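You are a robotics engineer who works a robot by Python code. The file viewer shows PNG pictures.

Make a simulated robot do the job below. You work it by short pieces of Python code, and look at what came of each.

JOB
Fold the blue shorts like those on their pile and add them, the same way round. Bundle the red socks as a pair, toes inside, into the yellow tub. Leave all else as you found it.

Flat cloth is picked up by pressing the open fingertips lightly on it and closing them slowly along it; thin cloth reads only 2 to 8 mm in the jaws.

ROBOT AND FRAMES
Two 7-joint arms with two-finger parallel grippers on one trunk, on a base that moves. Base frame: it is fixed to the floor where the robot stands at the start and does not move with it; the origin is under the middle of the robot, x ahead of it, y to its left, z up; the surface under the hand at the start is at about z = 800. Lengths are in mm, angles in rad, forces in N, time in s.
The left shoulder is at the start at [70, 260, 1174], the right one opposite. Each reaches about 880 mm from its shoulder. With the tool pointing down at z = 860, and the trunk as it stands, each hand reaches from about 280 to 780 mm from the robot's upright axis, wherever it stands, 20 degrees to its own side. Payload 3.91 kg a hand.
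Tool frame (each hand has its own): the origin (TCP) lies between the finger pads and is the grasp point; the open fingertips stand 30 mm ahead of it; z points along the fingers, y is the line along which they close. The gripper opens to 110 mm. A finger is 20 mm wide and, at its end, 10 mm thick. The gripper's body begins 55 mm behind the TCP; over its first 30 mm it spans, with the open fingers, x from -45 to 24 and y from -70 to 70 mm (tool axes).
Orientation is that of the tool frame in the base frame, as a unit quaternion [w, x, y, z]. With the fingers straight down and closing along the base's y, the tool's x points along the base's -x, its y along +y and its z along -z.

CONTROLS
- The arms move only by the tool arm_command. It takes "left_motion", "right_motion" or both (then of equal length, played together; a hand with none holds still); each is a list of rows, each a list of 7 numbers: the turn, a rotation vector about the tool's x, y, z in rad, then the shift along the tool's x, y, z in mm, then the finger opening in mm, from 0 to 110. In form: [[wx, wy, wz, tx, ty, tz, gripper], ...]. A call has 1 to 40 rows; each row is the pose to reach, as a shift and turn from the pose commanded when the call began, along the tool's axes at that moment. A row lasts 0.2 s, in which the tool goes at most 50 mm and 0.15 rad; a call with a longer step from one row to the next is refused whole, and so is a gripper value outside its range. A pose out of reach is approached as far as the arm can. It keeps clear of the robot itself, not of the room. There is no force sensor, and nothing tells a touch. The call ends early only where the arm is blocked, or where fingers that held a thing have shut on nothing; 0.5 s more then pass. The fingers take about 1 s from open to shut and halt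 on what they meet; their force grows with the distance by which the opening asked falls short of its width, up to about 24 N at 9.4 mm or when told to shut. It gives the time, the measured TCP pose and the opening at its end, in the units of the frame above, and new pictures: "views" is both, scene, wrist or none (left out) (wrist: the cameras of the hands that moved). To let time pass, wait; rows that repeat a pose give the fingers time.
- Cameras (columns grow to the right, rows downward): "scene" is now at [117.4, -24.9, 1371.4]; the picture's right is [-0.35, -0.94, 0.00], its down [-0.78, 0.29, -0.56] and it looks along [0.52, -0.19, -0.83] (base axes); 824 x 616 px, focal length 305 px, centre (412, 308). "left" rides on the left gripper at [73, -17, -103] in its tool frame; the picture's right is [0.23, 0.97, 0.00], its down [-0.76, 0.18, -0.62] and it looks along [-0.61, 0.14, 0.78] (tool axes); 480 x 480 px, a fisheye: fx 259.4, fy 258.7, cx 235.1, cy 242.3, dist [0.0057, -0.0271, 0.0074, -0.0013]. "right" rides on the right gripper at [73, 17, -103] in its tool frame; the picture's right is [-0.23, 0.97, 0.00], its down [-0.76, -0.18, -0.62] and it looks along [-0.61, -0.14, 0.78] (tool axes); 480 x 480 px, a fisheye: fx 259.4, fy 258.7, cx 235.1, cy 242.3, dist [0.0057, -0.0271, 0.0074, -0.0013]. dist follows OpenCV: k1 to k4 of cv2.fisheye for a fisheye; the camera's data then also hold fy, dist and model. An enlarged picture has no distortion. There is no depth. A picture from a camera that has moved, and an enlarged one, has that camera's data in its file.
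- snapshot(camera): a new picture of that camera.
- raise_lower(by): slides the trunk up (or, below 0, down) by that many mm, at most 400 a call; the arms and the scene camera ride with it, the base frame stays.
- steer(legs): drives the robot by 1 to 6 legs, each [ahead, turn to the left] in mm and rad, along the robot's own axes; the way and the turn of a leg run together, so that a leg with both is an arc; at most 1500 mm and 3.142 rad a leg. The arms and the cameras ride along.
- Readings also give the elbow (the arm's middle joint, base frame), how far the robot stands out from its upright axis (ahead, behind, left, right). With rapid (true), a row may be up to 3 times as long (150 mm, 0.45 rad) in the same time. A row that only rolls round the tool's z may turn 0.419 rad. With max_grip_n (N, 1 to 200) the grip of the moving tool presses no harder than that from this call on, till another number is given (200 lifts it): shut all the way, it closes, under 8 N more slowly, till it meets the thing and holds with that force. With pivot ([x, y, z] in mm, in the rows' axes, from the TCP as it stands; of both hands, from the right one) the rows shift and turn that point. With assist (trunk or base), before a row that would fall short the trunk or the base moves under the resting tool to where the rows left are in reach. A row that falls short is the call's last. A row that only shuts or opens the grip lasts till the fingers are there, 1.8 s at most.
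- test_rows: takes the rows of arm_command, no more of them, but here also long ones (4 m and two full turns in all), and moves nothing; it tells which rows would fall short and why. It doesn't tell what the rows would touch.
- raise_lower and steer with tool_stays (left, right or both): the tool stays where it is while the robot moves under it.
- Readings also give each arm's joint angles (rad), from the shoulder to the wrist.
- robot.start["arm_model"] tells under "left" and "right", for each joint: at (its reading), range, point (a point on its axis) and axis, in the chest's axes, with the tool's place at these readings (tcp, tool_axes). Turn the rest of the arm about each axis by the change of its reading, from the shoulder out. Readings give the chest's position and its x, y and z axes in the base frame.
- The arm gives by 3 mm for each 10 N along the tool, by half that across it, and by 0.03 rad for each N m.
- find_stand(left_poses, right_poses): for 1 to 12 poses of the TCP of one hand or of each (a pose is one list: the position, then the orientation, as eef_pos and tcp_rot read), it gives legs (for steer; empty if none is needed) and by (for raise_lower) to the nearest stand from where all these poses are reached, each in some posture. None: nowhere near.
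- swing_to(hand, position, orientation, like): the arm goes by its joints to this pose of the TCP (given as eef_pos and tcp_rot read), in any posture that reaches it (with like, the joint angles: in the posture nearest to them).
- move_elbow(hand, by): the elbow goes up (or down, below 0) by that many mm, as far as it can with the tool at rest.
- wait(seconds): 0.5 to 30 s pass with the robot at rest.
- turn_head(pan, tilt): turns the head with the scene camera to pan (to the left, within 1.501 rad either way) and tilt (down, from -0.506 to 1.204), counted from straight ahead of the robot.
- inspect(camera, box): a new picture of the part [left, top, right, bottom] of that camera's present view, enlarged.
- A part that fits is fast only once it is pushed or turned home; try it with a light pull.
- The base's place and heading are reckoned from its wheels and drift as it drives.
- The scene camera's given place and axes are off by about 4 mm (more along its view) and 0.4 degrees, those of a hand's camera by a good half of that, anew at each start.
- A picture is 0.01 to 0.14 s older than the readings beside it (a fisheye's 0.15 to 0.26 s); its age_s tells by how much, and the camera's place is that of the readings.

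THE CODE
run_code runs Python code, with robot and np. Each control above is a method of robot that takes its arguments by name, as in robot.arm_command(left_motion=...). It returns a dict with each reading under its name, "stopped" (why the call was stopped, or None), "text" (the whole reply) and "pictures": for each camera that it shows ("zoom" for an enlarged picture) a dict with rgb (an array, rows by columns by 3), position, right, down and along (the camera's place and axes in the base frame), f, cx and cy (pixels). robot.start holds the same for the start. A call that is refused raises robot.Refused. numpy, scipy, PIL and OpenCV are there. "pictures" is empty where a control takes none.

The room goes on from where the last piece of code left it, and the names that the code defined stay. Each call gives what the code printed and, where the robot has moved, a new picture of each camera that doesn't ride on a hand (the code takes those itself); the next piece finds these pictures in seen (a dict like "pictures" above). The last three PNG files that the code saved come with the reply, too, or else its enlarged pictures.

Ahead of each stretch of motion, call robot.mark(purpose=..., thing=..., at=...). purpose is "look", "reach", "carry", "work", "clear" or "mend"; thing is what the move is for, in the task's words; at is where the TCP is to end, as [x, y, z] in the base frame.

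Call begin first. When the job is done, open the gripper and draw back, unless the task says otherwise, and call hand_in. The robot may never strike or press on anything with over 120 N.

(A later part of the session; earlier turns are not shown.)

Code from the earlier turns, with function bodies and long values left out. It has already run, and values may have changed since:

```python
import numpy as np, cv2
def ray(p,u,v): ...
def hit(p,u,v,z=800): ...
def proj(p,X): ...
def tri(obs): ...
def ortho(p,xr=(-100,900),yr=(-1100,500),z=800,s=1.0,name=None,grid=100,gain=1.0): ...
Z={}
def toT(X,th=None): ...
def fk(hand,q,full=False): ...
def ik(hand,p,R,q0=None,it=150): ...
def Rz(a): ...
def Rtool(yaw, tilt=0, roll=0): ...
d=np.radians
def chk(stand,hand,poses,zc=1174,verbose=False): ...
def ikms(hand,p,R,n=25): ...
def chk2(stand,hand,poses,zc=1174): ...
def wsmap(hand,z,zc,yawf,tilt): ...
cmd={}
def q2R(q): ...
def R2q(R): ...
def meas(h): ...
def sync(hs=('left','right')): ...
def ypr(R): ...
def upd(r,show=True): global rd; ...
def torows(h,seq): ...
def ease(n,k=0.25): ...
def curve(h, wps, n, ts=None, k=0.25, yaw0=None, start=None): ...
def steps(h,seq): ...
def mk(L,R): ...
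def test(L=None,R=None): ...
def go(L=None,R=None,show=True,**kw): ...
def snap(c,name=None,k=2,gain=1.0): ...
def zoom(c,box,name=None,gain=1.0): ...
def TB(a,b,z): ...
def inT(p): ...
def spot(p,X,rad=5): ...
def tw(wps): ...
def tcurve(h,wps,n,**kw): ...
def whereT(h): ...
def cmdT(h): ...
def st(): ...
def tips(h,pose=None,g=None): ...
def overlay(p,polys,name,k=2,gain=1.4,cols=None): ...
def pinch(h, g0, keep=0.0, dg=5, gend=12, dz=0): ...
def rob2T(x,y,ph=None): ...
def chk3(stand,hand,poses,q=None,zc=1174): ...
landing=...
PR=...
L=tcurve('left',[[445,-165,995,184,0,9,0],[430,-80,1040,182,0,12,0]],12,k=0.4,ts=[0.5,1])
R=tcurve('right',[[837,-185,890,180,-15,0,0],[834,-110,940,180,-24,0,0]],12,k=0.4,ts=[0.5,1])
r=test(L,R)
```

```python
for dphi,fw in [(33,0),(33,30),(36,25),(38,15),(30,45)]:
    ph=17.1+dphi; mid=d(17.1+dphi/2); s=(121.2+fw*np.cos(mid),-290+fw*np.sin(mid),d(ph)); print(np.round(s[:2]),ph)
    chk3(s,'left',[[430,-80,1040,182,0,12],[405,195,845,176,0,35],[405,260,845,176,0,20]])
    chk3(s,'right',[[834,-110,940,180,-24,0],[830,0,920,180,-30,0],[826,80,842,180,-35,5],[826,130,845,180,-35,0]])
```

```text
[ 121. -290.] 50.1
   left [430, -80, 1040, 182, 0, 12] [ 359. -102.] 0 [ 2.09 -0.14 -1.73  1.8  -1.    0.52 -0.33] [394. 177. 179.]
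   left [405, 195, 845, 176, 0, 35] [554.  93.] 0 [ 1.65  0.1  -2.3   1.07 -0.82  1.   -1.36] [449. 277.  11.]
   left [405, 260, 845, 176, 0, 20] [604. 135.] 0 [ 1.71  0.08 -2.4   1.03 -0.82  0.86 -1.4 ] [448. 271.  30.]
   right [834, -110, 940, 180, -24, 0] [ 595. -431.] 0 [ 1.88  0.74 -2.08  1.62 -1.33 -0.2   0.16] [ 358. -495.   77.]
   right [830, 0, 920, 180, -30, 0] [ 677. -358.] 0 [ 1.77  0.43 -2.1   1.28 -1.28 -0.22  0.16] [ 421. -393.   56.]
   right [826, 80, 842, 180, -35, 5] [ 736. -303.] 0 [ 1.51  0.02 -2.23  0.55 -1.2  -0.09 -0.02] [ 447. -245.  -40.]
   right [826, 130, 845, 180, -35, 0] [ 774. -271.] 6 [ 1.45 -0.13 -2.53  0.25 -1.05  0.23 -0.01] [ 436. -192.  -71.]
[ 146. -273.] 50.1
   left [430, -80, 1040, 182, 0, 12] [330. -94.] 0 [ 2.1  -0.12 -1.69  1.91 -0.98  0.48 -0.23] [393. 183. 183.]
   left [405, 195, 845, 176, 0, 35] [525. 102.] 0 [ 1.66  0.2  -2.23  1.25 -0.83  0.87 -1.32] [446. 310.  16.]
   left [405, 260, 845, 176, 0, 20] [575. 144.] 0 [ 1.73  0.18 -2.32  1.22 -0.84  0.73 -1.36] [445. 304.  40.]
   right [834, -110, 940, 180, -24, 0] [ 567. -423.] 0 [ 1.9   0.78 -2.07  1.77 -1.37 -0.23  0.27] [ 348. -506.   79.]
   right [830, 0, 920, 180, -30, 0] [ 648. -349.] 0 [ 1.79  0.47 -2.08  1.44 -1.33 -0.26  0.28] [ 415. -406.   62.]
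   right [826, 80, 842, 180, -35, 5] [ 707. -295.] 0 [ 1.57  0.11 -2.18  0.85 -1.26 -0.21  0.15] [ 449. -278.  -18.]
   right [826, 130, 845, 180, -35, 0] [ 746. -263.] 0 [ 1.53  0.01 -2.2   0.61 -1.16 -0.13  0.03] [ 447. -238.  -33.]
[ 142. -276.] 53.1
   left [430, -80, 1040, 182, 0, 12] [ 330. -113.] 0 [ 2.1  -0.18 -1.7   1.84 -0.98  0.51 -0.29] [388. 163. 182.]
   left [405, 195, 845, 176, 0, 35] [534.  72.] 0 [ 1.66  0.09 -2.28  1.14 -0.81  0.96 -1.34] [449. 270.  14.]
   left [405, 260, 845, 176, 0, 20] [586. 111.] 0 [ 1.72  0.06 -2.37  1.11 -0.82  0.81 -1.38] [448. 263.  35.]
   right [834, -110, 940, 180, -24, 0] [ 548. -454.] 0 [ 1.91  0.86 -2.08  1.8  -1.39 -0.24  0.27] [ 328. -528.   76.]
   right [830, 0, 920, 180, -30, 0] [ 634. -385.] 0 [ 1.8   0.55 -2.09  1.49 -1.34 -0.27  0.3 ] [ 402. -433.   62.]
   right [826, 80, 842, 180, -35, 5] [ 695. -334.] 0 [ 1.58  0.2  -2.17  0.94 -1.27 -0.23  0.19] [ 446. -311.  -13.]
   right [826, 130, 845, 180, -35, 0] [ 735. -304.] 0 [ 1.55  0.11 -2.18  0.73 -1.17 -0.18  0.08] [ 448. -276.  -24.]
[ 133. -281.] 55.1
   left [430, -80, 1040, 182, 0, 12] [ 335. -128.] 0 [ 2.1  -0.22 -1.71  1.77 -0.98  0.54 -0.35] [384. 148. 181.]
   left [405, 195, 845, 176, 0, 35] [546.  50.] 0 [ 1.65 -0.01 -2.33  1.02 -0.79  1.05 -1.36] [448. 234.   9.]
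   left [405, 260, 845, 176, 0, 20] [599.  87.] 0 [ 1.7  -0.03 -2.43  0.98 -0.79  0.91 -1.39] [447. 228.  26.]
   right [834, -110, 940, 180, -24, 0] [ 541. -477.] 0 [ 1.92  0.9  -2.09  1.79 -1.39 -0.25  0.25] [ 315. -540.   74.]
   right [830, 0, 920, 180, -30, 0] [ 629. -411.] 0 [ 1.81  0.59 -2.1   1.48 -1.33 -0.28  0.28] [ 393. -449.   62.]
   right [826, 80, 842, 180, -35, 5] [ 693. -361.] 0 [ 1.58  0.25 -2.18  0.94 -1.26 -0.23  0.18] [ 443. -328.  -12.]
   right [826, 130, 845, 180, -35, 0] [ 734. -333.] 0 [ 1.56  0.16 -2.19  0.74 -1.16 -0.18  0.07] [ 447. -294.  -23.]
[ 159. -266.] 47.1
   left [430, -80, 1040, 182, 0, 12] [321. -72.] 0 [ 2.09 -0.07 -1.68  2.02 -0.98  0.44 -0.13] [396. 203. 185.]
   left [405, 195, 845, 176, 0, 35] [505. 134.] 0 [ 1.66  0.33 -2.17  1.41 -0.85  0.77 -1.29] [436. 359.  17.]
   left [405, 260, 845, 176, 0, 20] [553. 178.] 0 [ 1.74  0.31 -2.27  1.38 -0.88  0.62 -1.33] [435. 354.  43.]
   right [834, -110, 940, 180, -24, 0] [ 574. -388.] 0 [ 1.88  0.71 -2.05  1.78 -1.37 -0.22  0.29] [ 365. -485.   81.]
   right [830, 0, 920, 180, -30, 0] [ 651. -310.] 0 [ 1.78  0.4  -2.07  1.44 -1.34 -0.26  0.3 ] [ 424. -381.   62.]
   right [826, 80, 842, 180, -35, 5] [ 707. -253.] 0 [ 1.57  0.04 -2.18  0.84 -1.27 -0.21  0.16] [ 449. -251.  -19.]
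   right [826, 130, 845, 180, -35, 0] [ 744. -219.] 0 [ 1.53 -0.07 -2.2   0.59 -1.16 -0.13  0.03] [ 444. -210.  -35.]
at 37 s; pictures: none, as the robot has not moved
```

```python
robot.mark(purpose="work",thing="blue shorts",at=list(cmd['left'][0]))
r=robot.steer(legs=[[25,float(d(34))]],tool_stays='both'); upd(r,False); sync(); upd(r); st()
S5=r['pictures']['scene']
PR=snap('right','r.png',gain=1.4,k=1.5); PL=snap('left','l.png',gain=1.4,k=1.5)
ortho(inT(S5),xr=(250,1000),yr=(-400,500),z=804,s=1.2,name='o.png',gain=1.3);
```

```text
t 43.3 stopped None base [16.2, -311.8, 0.443] chest z 1173.8
  left [ 354.9 -256.4 1039.9] ypr [156.8   0.1  12. ] grip 6.8 err [0. 0. 0.] q [2.103, -0.145, -1.698, 1.888, -0.976, 0.496, -0.241] elbow [290.0, 18.0, 1358.0]
  right [ 707.2 -456.7  940.3] ypr [154.6 -23.9  -0.1] grip 6.8 err [0. 0. 0.] q [1.937, 0.789, -2.135, 1.78, -1.339, -0.215, 0.272] elbow [542.0, -621.0, 1261.0]
left T [ 430.1  -81.7 1039.9  181.9    0.1   12. ] cmd [ 430.1  -81.7 1039.9  181.9    0.1   12.     0. ] grip 6.8
right T [ 834.1 -113.6  940.3  179.7  -23.9   -0.1] cmd [ 834.1 -113.6  940.3  179.7  -23.9   -0.1    0. ] grip 6.8
base T [ 146.9 -275.5] 50.5
at 44 s; pictures: scene, r.png, l.png, o.png
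```

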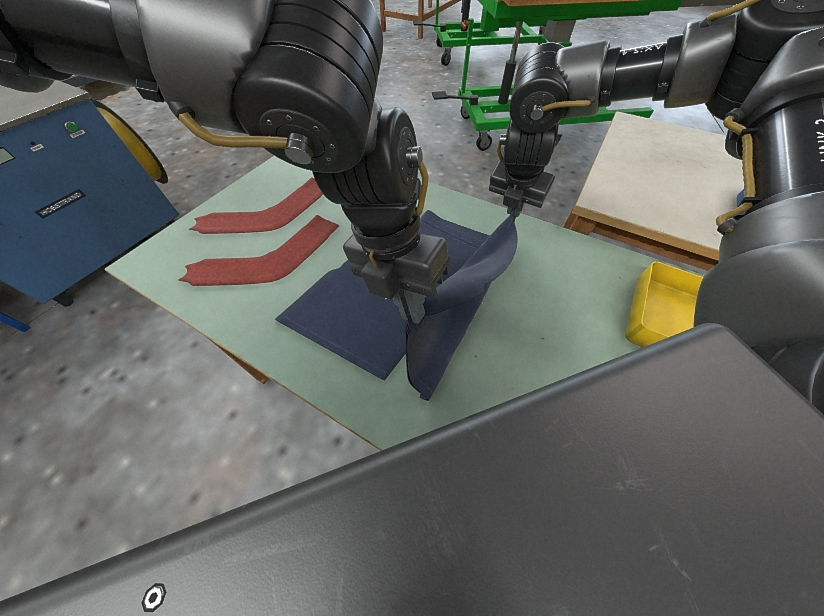

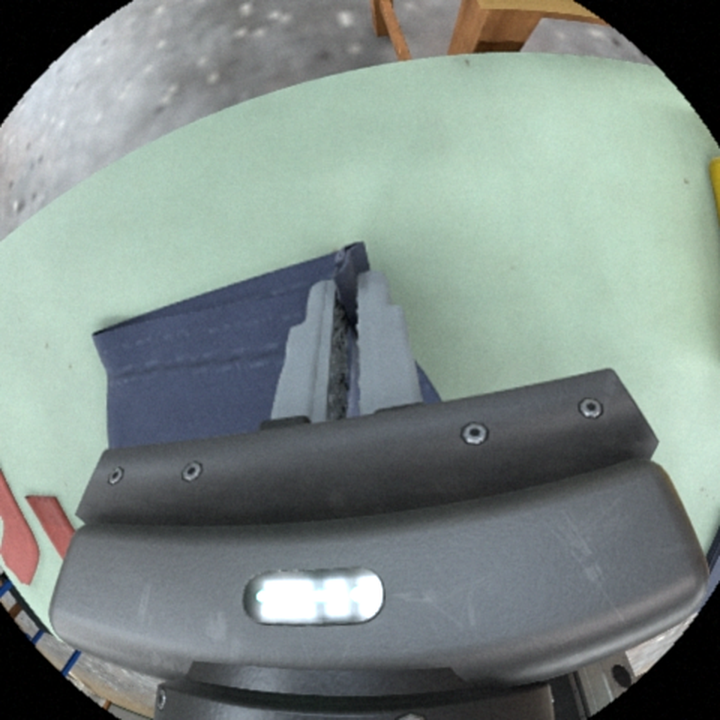

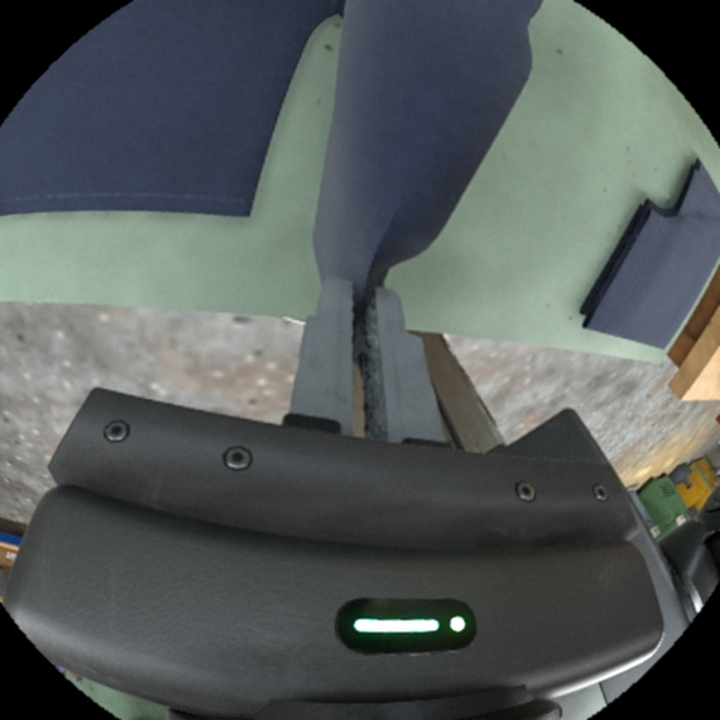

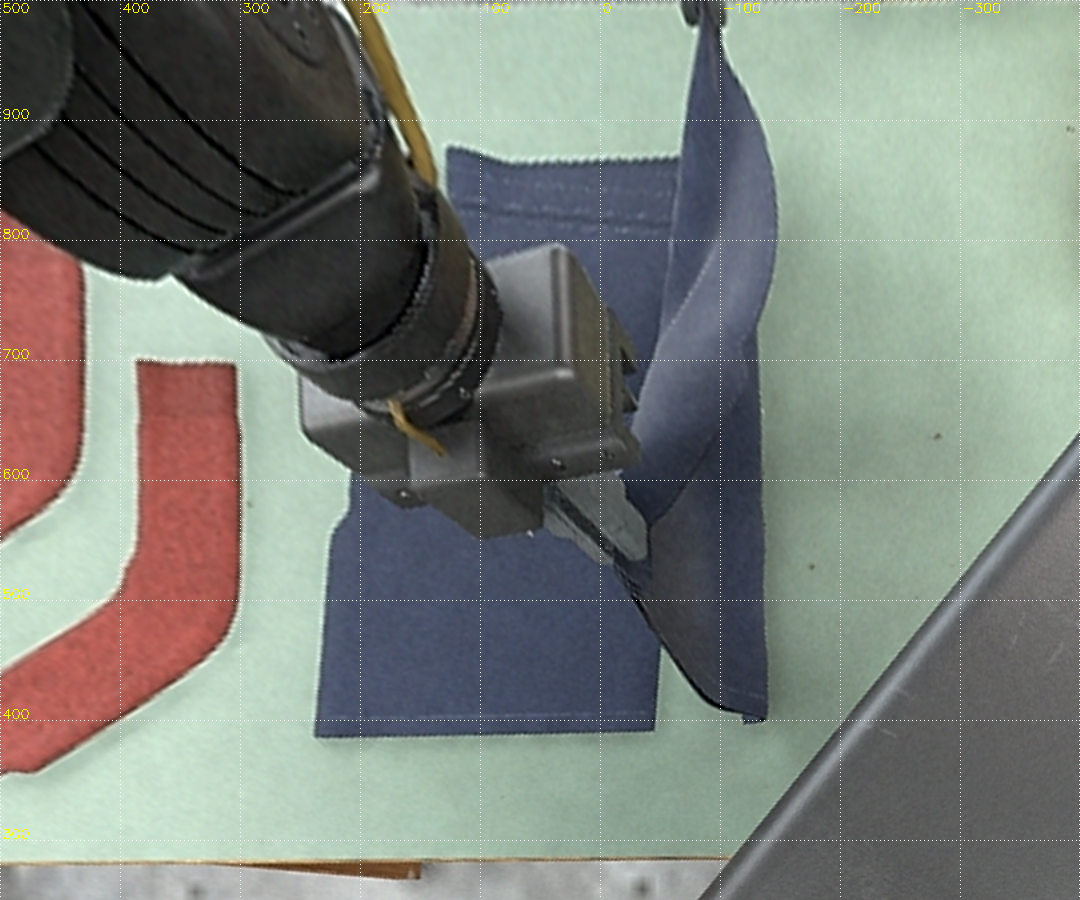

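```python
L=tcurve('left',[[417,42,985,180,0,20,0],[408,140,900,177,0,28,0],[405,200,846,175,0,30,0]],18,k=0.3,ts=[0.4,0.75,1])
R=tcurve('right',[[830,-30,930,180,-28,5,0],[827,38,882,180,-32,10,0],[826,79,845,180,-33,12,0]],18,k=0.3,ts=[0.4,0.75,1])
r=test(L,R)
if 'every row is in reach' in r['text']:
    robot.mark(purpose="work",thing="blue shorts",at=list(L[-1][0]))
    go(L,R,show=False); st()
    PR=snap('right','r.png',gain=1.4,k=1.5); PL=snap('left','l.png',gain=1.4,k=1.5)
    zoom('scene',[250,190,500,400],'z.png',1.5)
```

```text
left max step (np.float64(27.3), 0.035)
right max step (np.float64(18.1), 0.025)
every row is in reach
left T [405.3 200.4 845.8 175.    0.2  30.1] cmd [405. 200. 846. 175.  -0.  30.   0.] grip 6.5
right T [825.1  79.1 845.6 180.2 -33.2  11.9] cmd [826.  79. 845. 180. -33.  12.   0.] grip 6.8
base T [ 146.9 -275.5] 50.5
at 49 s; pictures: scene, r.png, l.png, z.png
```

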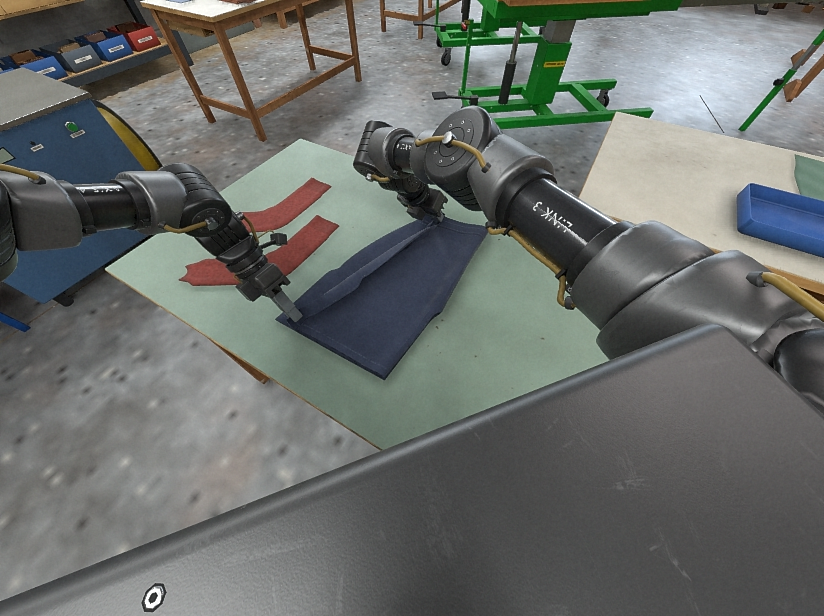

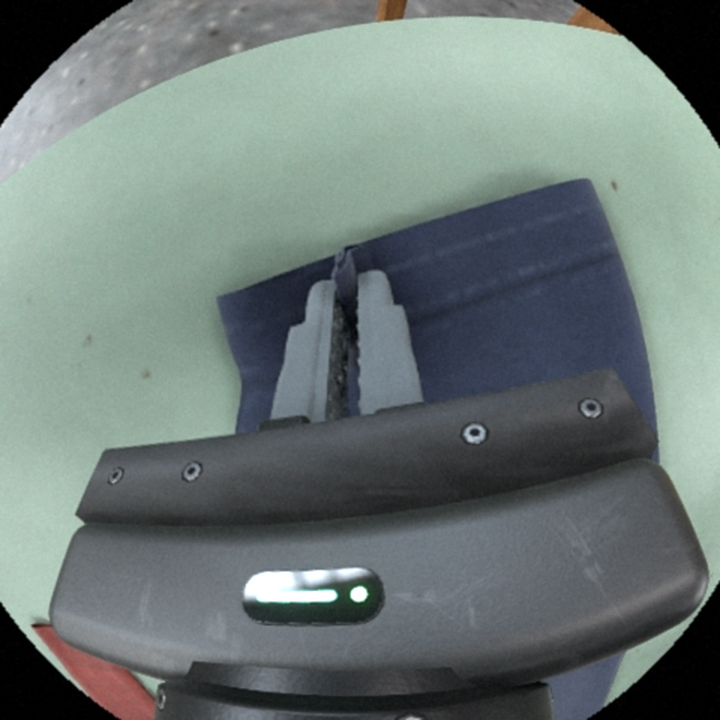

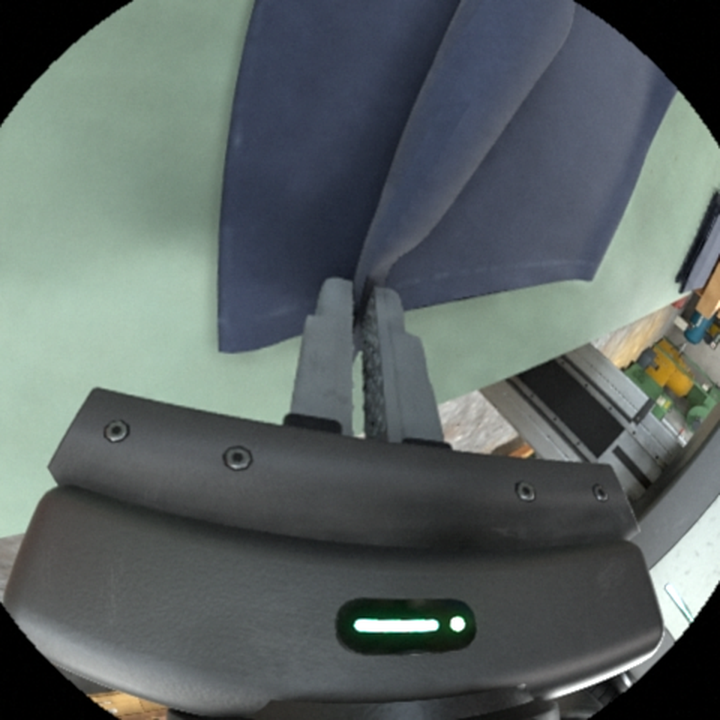

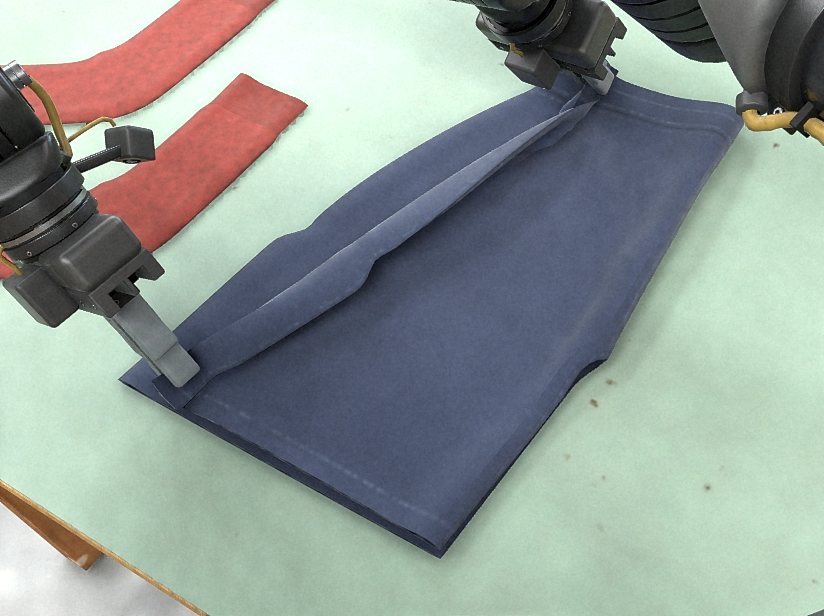

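```python
def tipwp(a,b,z,yaw,tilt,roll,g,side=1):
    # waypoint whose finger on tool +y*side has its inner tip at (a,b,z), table axes
    R=Rtool(*d([yaw,tilt,roll])); p=np.array([a,b,z])-R@np.array([0,side*max(g,7)/2,30]); return [*p,yaw,tilt,roll,g]
for h in ('left','right'):
    p,R,_=cmd[h]; t=p+R@np.array([0,3.4,30]); print(h,toT(t),t[2])
cmd['left'][2]=7; cmd['right'][2]=7
L=tcurve('left',[tipwp(405,184,823,175,0,18,22),tipwp(405,196,822,175,0,4,44),tipwp(403,245,820,175,0,0,44),[410,300,900,175,0,0,44],[430,310,980,175,0,0,44]],20,k=0.12,ts=[0.13,0.3,0.6,0.8,1])
R=tcurve('right',[tipwp(842,73,822,180,-33,7,22),tipwp(842,82,823,180,-33,0,44),tipwp(840,125,823,180,-34,-3,44),[815,155,890,180,-33,-3,44],[790,140,970,180,-28,0,44]],20,k=0.12,ts=[0.13,0.3,0.6,0.8,1])
print([round(s[2]) for s in L])
print([round(min(t[:,2].min() for t in tips('left',s[:2],s[2]))) for s in L]); print([round(min(t[:,2].min() for t in tips('right',s[:2],s[2]))) for s in R])
r=test(L,R)
```

```text
left [403.44 182.12] 821.7192378864669
right [841.6   69.44] 820.9825478985339
[9, 14, 20, 28, 37, 43, 44, 44, 44, 44, 44, 44, 44, 44, 44, 44, 44, 44, 44, 44]
[813, 813, 813, 814, 816, 818, 819, 819, 820, 820, 820, 820, 828, 843, 861, 879, 899, 921, 942, 950]
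[813, 813, 813, 814, 816, 817, 817, 817, 817, 817, 817, 817, 823, 835, 851, 866, 885, 909, 930, 939]
left max step (np.float64(23.3), 0.094)
right max step (np.float64(24.6), 0.046)
every row is in reach
at 49 s; pictures: scene
```

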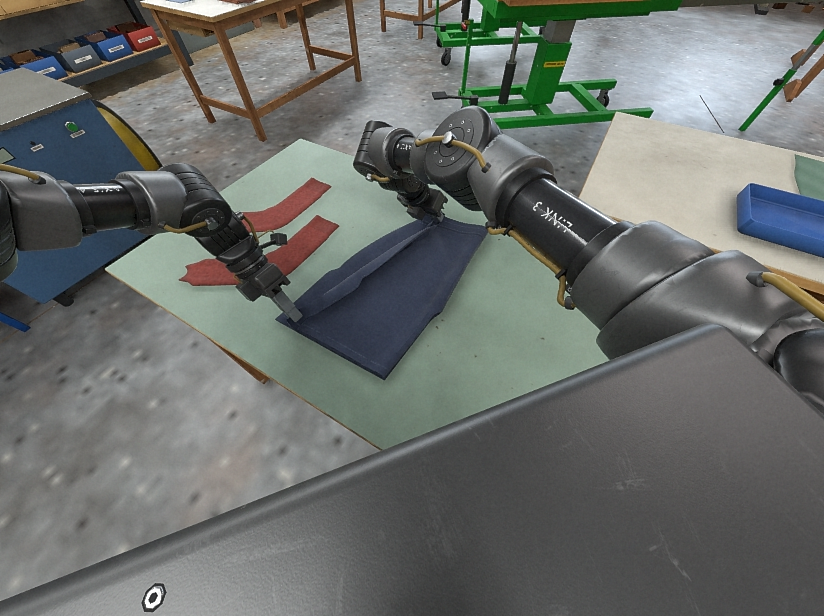

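```python
L[0]=(L[0][0],L[0][1],12); R[0]=(R[0][0],R[0][1],12); L[1]=(L[1][0],L[1][1],16); R[1]=(R[1][0],R[1][1],16)
robot.mark(purpose="clear",thing="blue shorts",at=list(L[-1][0]))
go(L,R,show=False); st()
PR=snap('right','r.png',gain=1.4,k=1.5); PL=snap('left',None)
Z['h']=zoom('scene',[250,190,500,400],'z.png',1.5)
ortho(inT(Z['h']),xr=(300,950),yr=(-200,350),z=810,s=1.5,name='o.png',gain=1.5,grid=50);
```

```text
left T [429.3 309.9 979.6 175.   -0.2   0.2] cmd [430. 310. 980. 175.  -0.   0.  44.] grip 43.7
right T [789.9 140.2 970.2 180.1 -28.   -0. ] cmd [790. 140. 970. 180. -28.   0.  44.] grip 44.1
base T [ 146.9 -275.5] 50.5
at 53 s; pictures: scene, r.png, z.png, o.png
```

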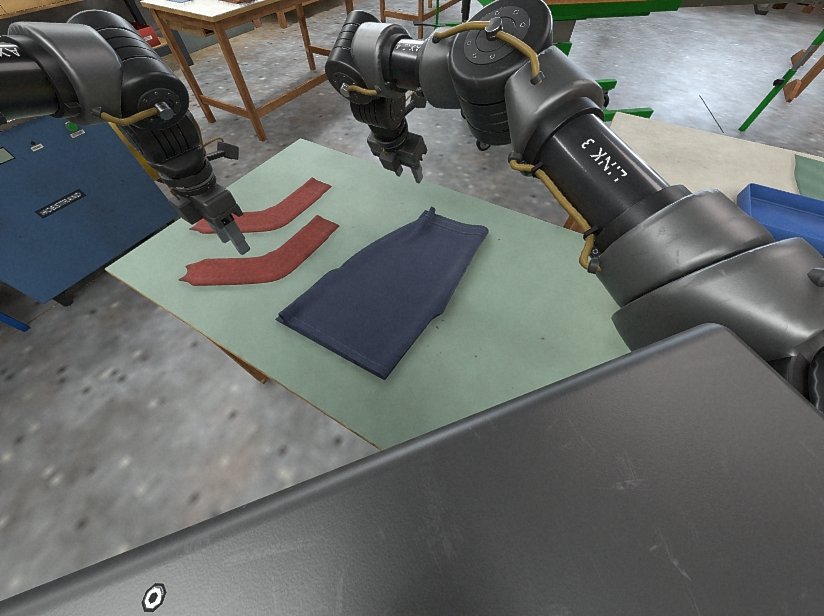

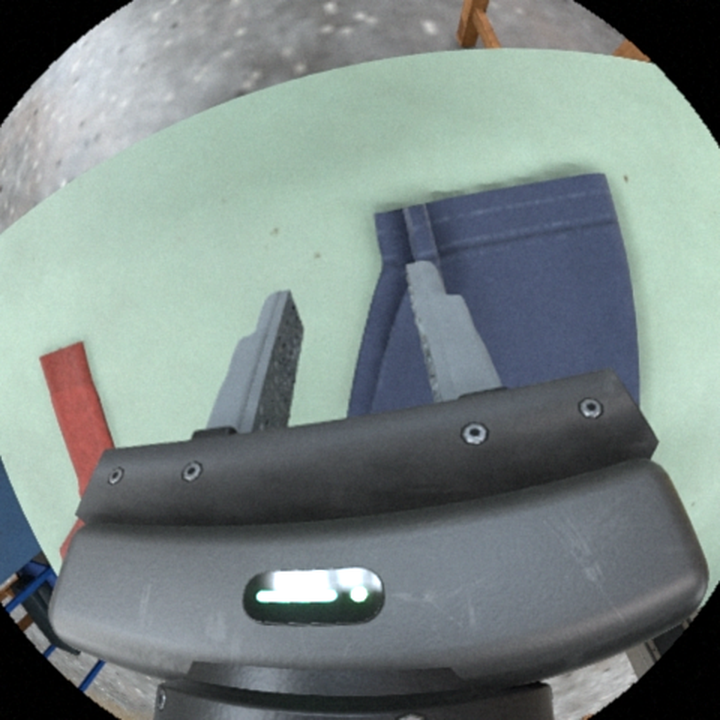

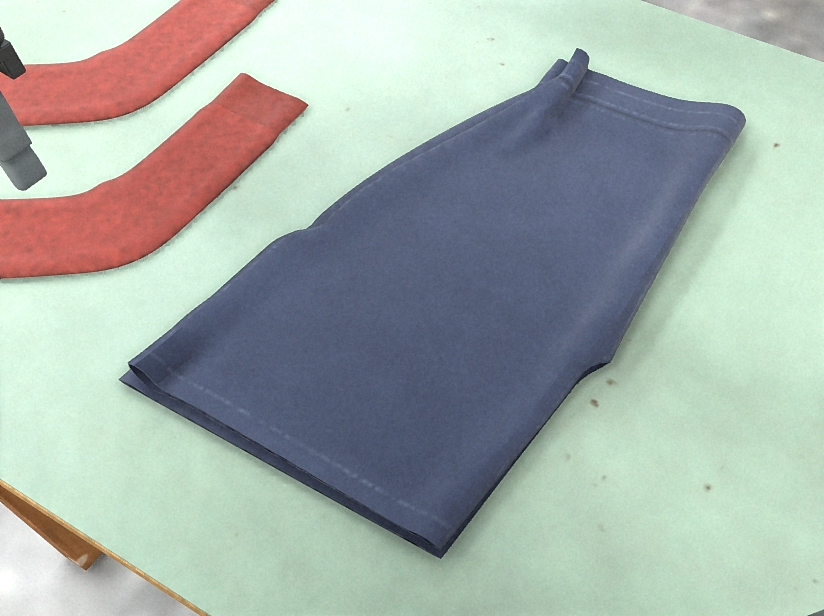

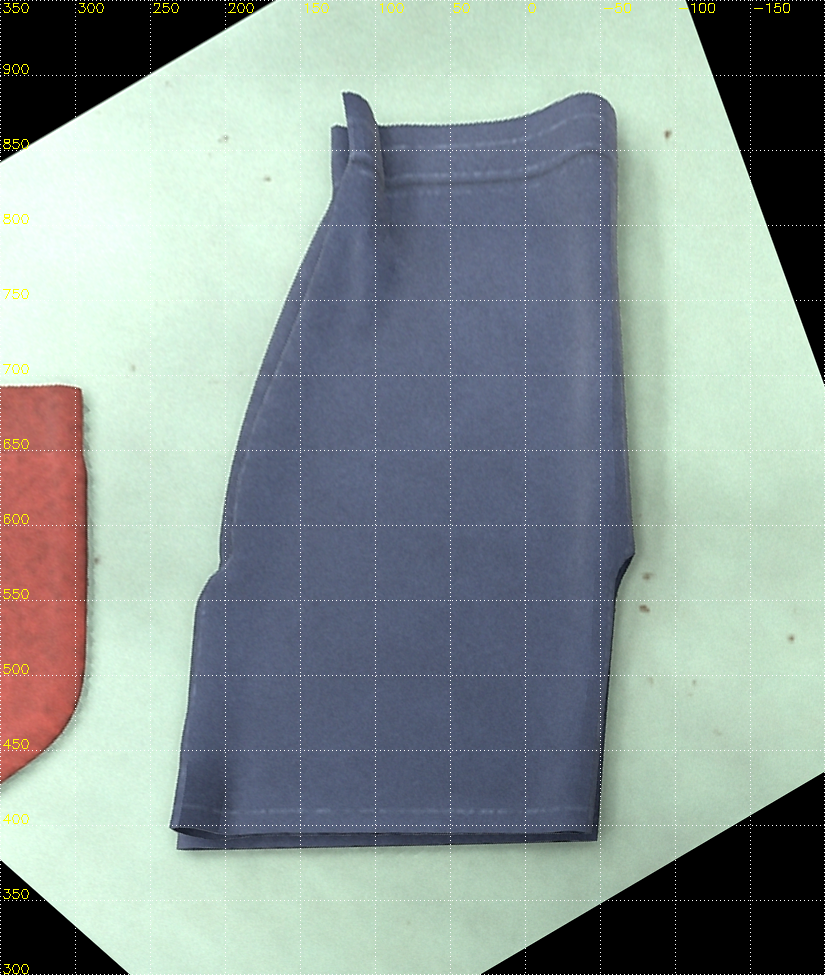

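```python
Z['a']=zoom('right',[230,100,320,190],'z1.png',1.7)
Z['b']=zoom('scene',[405,195,500,260],'z2.png',1.7)
Z['c']=zoom('scene',[270,295,330,350],'z3.png',1.7)
```

```text
at 53 s; pictures: z1.png, z2.png, z3.png
```

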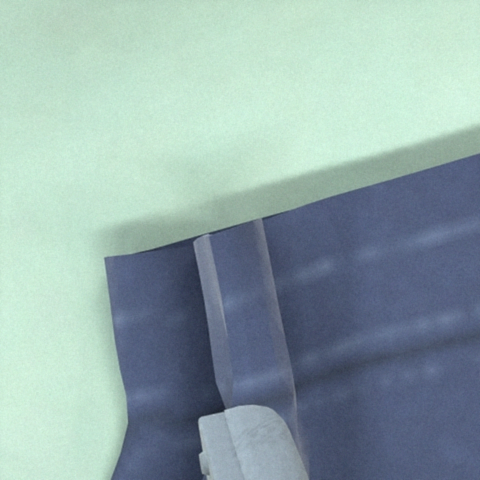

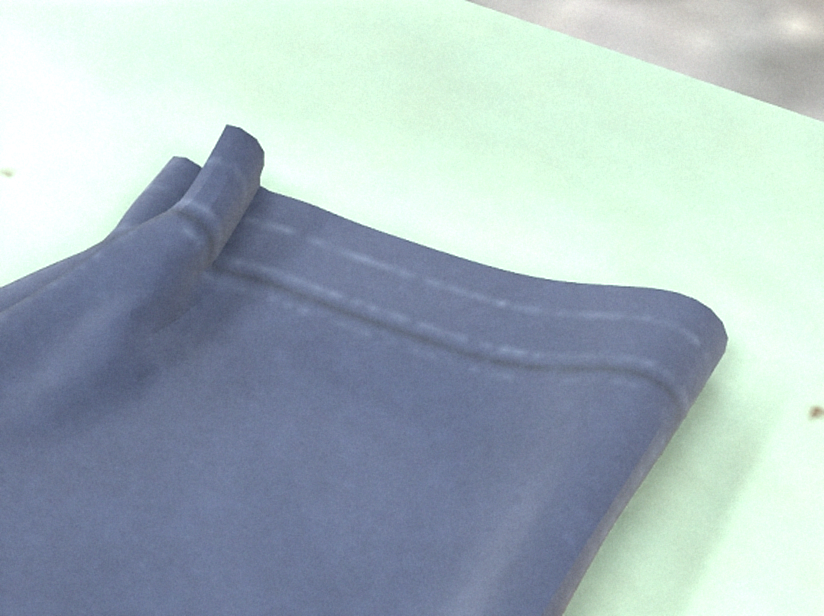

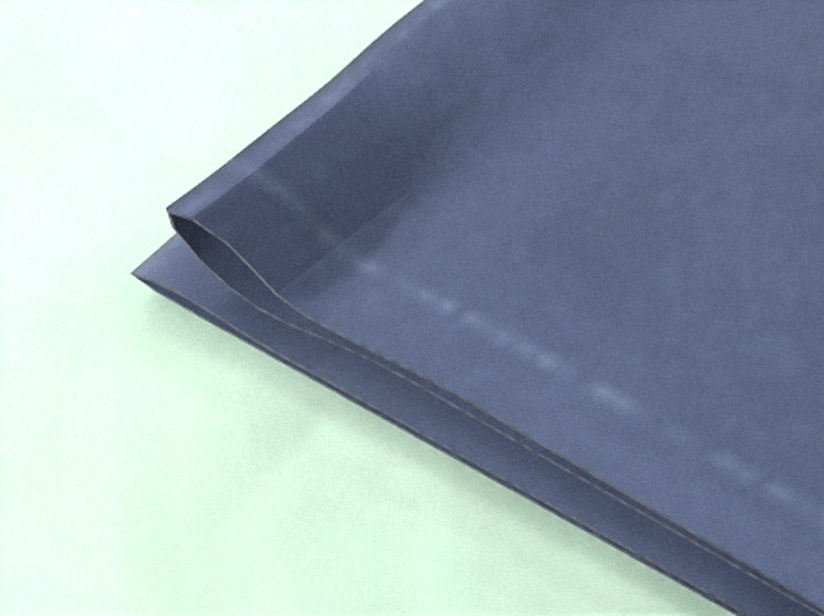

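```python
A=Z['a']
print('lower corner',toT(hit(A,105,257,805)),'wall',toT(hit(A,262,220,812)),toT(hit(A,300,400,812)),'edge',toT(hit(A,478,155,812)),'seam',toT(hit(A,478,330,812)))
print('top of curl',tri([(A,195,240),(Z['b'],226,126)]), toT(tri([(A,195,240),(Z['b'],226,126)])[0]))
print('fold corner',toT(hit(PR,605/1.5,174/1.5,822)))
R=tcurve('right',[tipwp(835,70,870,180,-20,0,20),tipwp(840,52,825,180,-15,0,14),tipwp(840,52,807,180,-15,0,14)],12,k=0.4,ts=[0.55,0.85,1])
r=test(None,R)
if 'every row is in reach' in r['text']:
    robot.mark(purpose="work",thing="blue shorts",at=list(R[-1][0]))
    go(None,R,show=False); st()
    PR=snap('right','r.png',gain=1.4)
```

```text
lower corner [864.74 126.62] wall [863.28  88.37] [820.33  86.12] edge [866.25  37.92] seam [827.65  42.85]
top of curl (array([ 821.63, -267.29,  835.89]), array([0.3, 0.3])) [857.44 106.42]
fold corner [870.93 -61.56]
right max step (np.float64(20.9), 0.043)
every row is in reach
left T [429.4 309.7 980.5 175.   -0.1   0.1] cmd [430. 310. 980. 175.  -0.   0.  44.] grip 43.7
right T [832.3  58.9 837.8 179.9 -15.   -0.2] cmd [832.2  59.  836.  180.  -15.    0.   14. ] grip 14.1
base T [ 146.9 -275.5] 50.5
at 56 s; pictures: scene, r.png
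```

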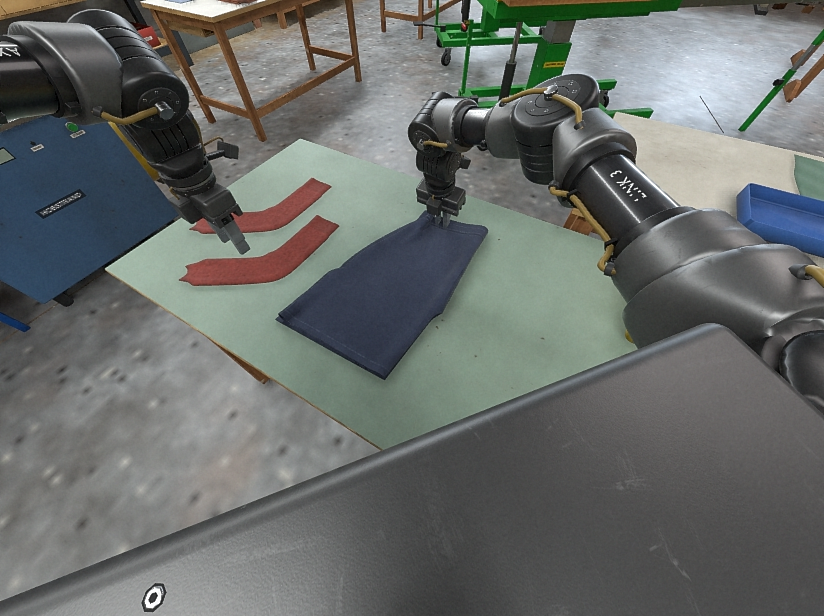

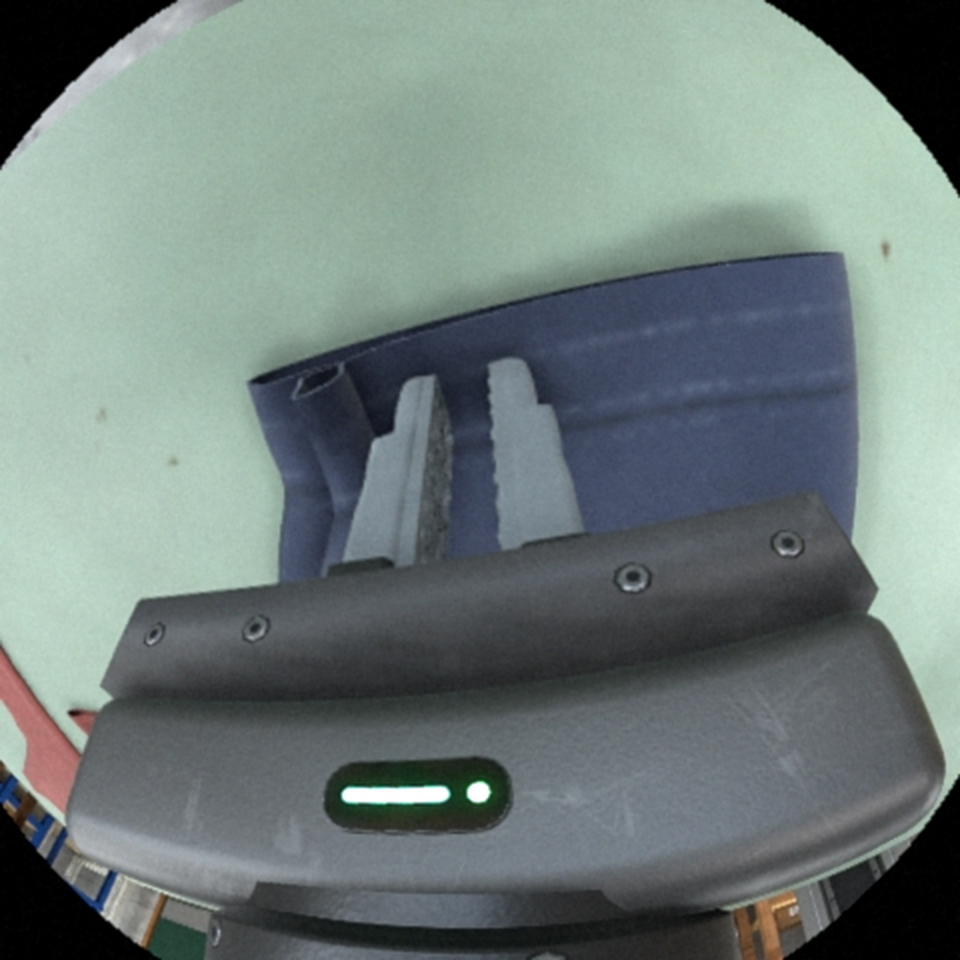

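```python
R=[]
for g in np.linspace(22,78,8):
    w=tw([tipwp(840,52,806.8,180,-15,-0.8,g)])[0]; R.append((np.array(w[:3]),Rtool(*d(w[3:6])),g))
R.append(R[-1])
r=test(None,R)
if 'every row is in reach' in r['text']:
    robot.mark(purpose="work",thing="blue shorts",at=list(R[-1][0]))
    go(None,R,show=False); st()
    PR=snap('right','r.png',gain=1.4)
    zoom('scene',[405,195,500,260],'z2.png',1.7)
```

```text
right max step (np.float64(4.0), 0.014)
every row is in reach
left T [429.6 309.6 980.5 175.   -0.1   0.1] cmd [430. 310. 980. 175.  -0.   0.  44.] grip 43.7
right T [831.5  89.4 838.2 180.  -15.   -0.5] cmd [832.1  90.6 836.3 180.  -15.   -0.8  78. ] grip 78.3
base T [ 146.9 -275.5] 50.5
at 58 s; pictures: scene, r.png, z2.png
```

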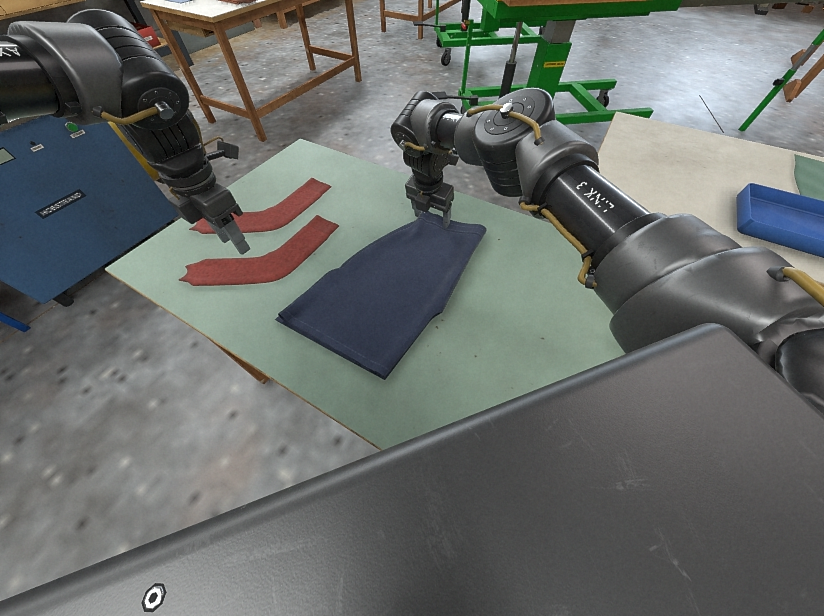

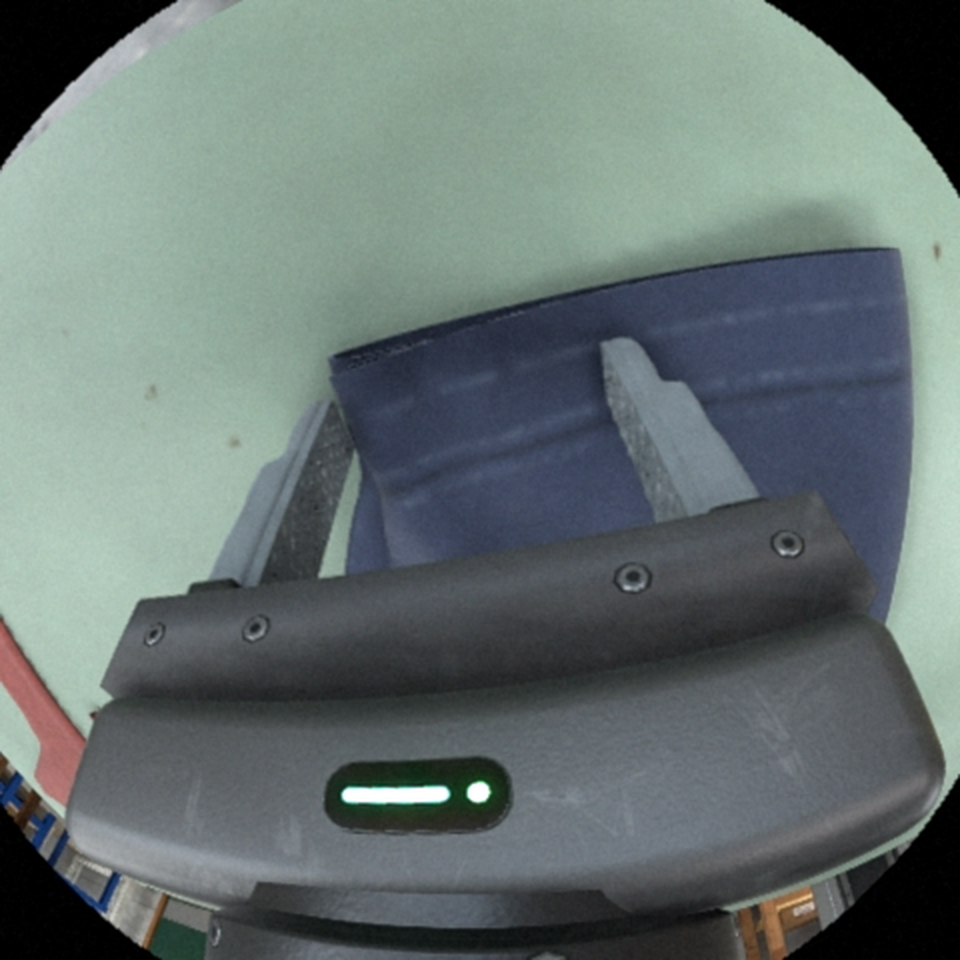

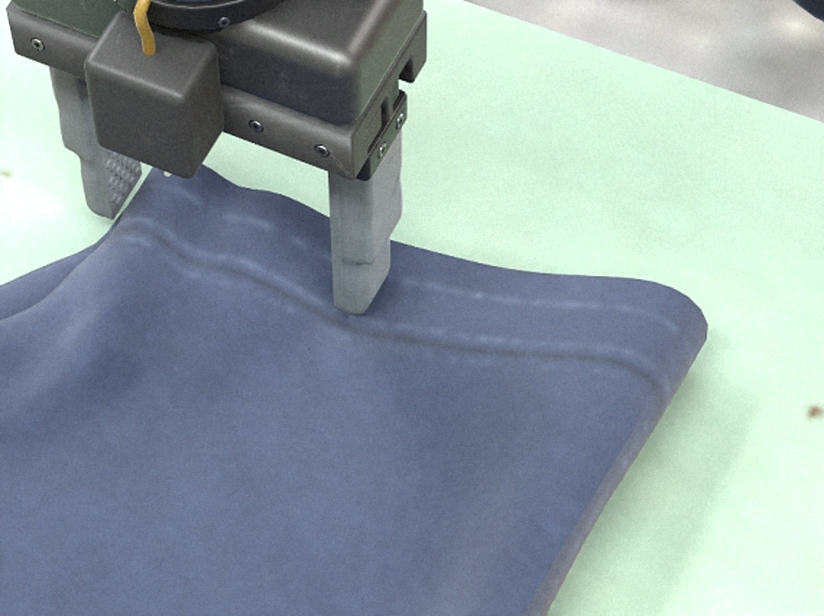

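```python
print('edge',toT(hit(PR,560/2,290/2,810)),toT(hit(PR,640/2,272/2,810)),'corner',toT(hit(PR,331/2,362/2,815)),toT(hit(PR,898/2,250/2,825)))
R=tcurve('right',[[831,90,868,183,-14,0,76],[831,62,885,235,-5,0,52],[831,47,865,270,0,0,48]],16,k=0.2,ts=[0.18,0.62,1])
r=test(None,R)
if 'every row is in reach' in r['text']:
    robot.mark(purpose="reach",thing="blue shorts",at=list(R[-1][0]))
    go(None,R,show=False); st()
    PR=snap('right'); overlay(PR,landing('right',808),'r.png')
    Z['h']=zoom('scene',[250,190,500,400],None,1.5)
    ortho(inT(Z['h']),xr=(300,950),yr=(-200,350),z=808,s=1.5,name='o.png',gain=1.5,grid=50);
```

```text
edge [866.59  57.67] [868.22  34.12] corner [861.04 125.27] [870.99 -50.65]
right max step (np.float64(12.4), 0.192)
every row is in reach
Traceback (most recent call last):
  File "code33", line 7, in <module>
    go(None,R,show=False); st()
    ~~^^^^^^^^^^^^^^^^^^^
  File "code7", line 53, in go
    r=robot.arm_command(**mk(L,R),**kw)
Refused: row 6 steps farther than a row can; nothing moved
at 58 s; pictures: scene
```

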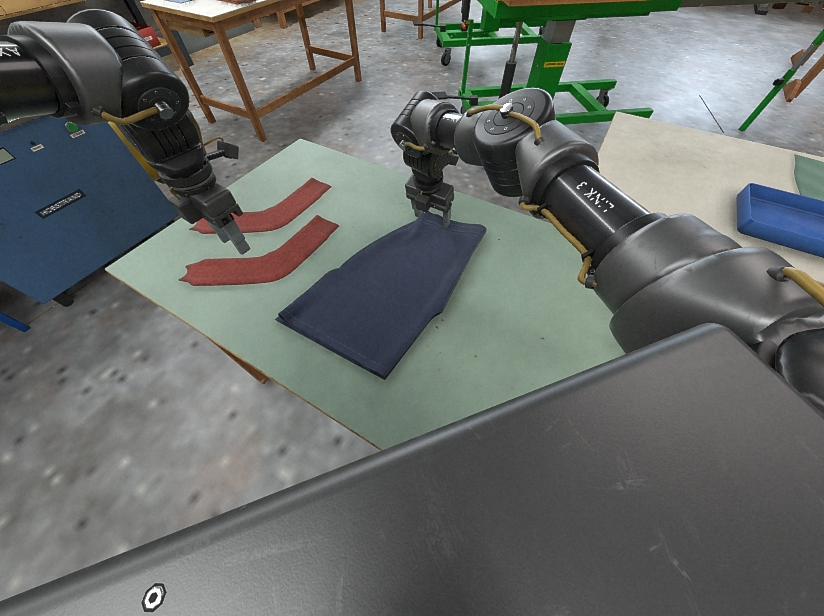

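```python
def auto(h,wps,n,smax=45,**kw):
    while True:
        s=tcurve(h,wps,n,**kw); a,b=steps(h,s)
        if a<smax and b<0.146: return s
        n+=1
        if n>40: raise ValueError('too long')
def ok(L=None,R=None):
    r=test(L,R); return 'every row is in reach' in r['text']
R=auto('right',[[831,90,868,186,-13,0,76],[834,62,885,235,-5,0,52],[836,47,865,270,0,0,48]],14,k=0.15,ts=[0.18,0.62,1]); print(len(R))
if ok(None,R):
    robot.mark(purpose="reach",thing="blue shorts",at=list(R[-1][0]))
    go(None,R,show=False); st()
    PR=snap('right'); overlay(PR,landing('right',808),'r.png')
    Z['h']=zoom('scene',[250,190,500,400],None,1.5)
    ortho(inT(Z['h']),xr=(300,950),yr=(-200,350),z=808,s=1.5,name='o.png',gain=1.5,grid=50);
```

```text
18
right max step (np.float64(11.5), 0.145)
every row is in reach
left T [429.8 310.3 980.5 175.   -0.2   0.2] cmd [430. 310. 980. 175.  -0.   0.  44.] grip 43.7
right T [836.2  47.1 865.4 270.   -0.2   0.1] cmd [836.  47. 865. 270.  -0.   0.  48.] grip 47.9
base T [ 146.9 -275.5] 50.5
at 62 s; pictures: scene, r.png, o.png
```

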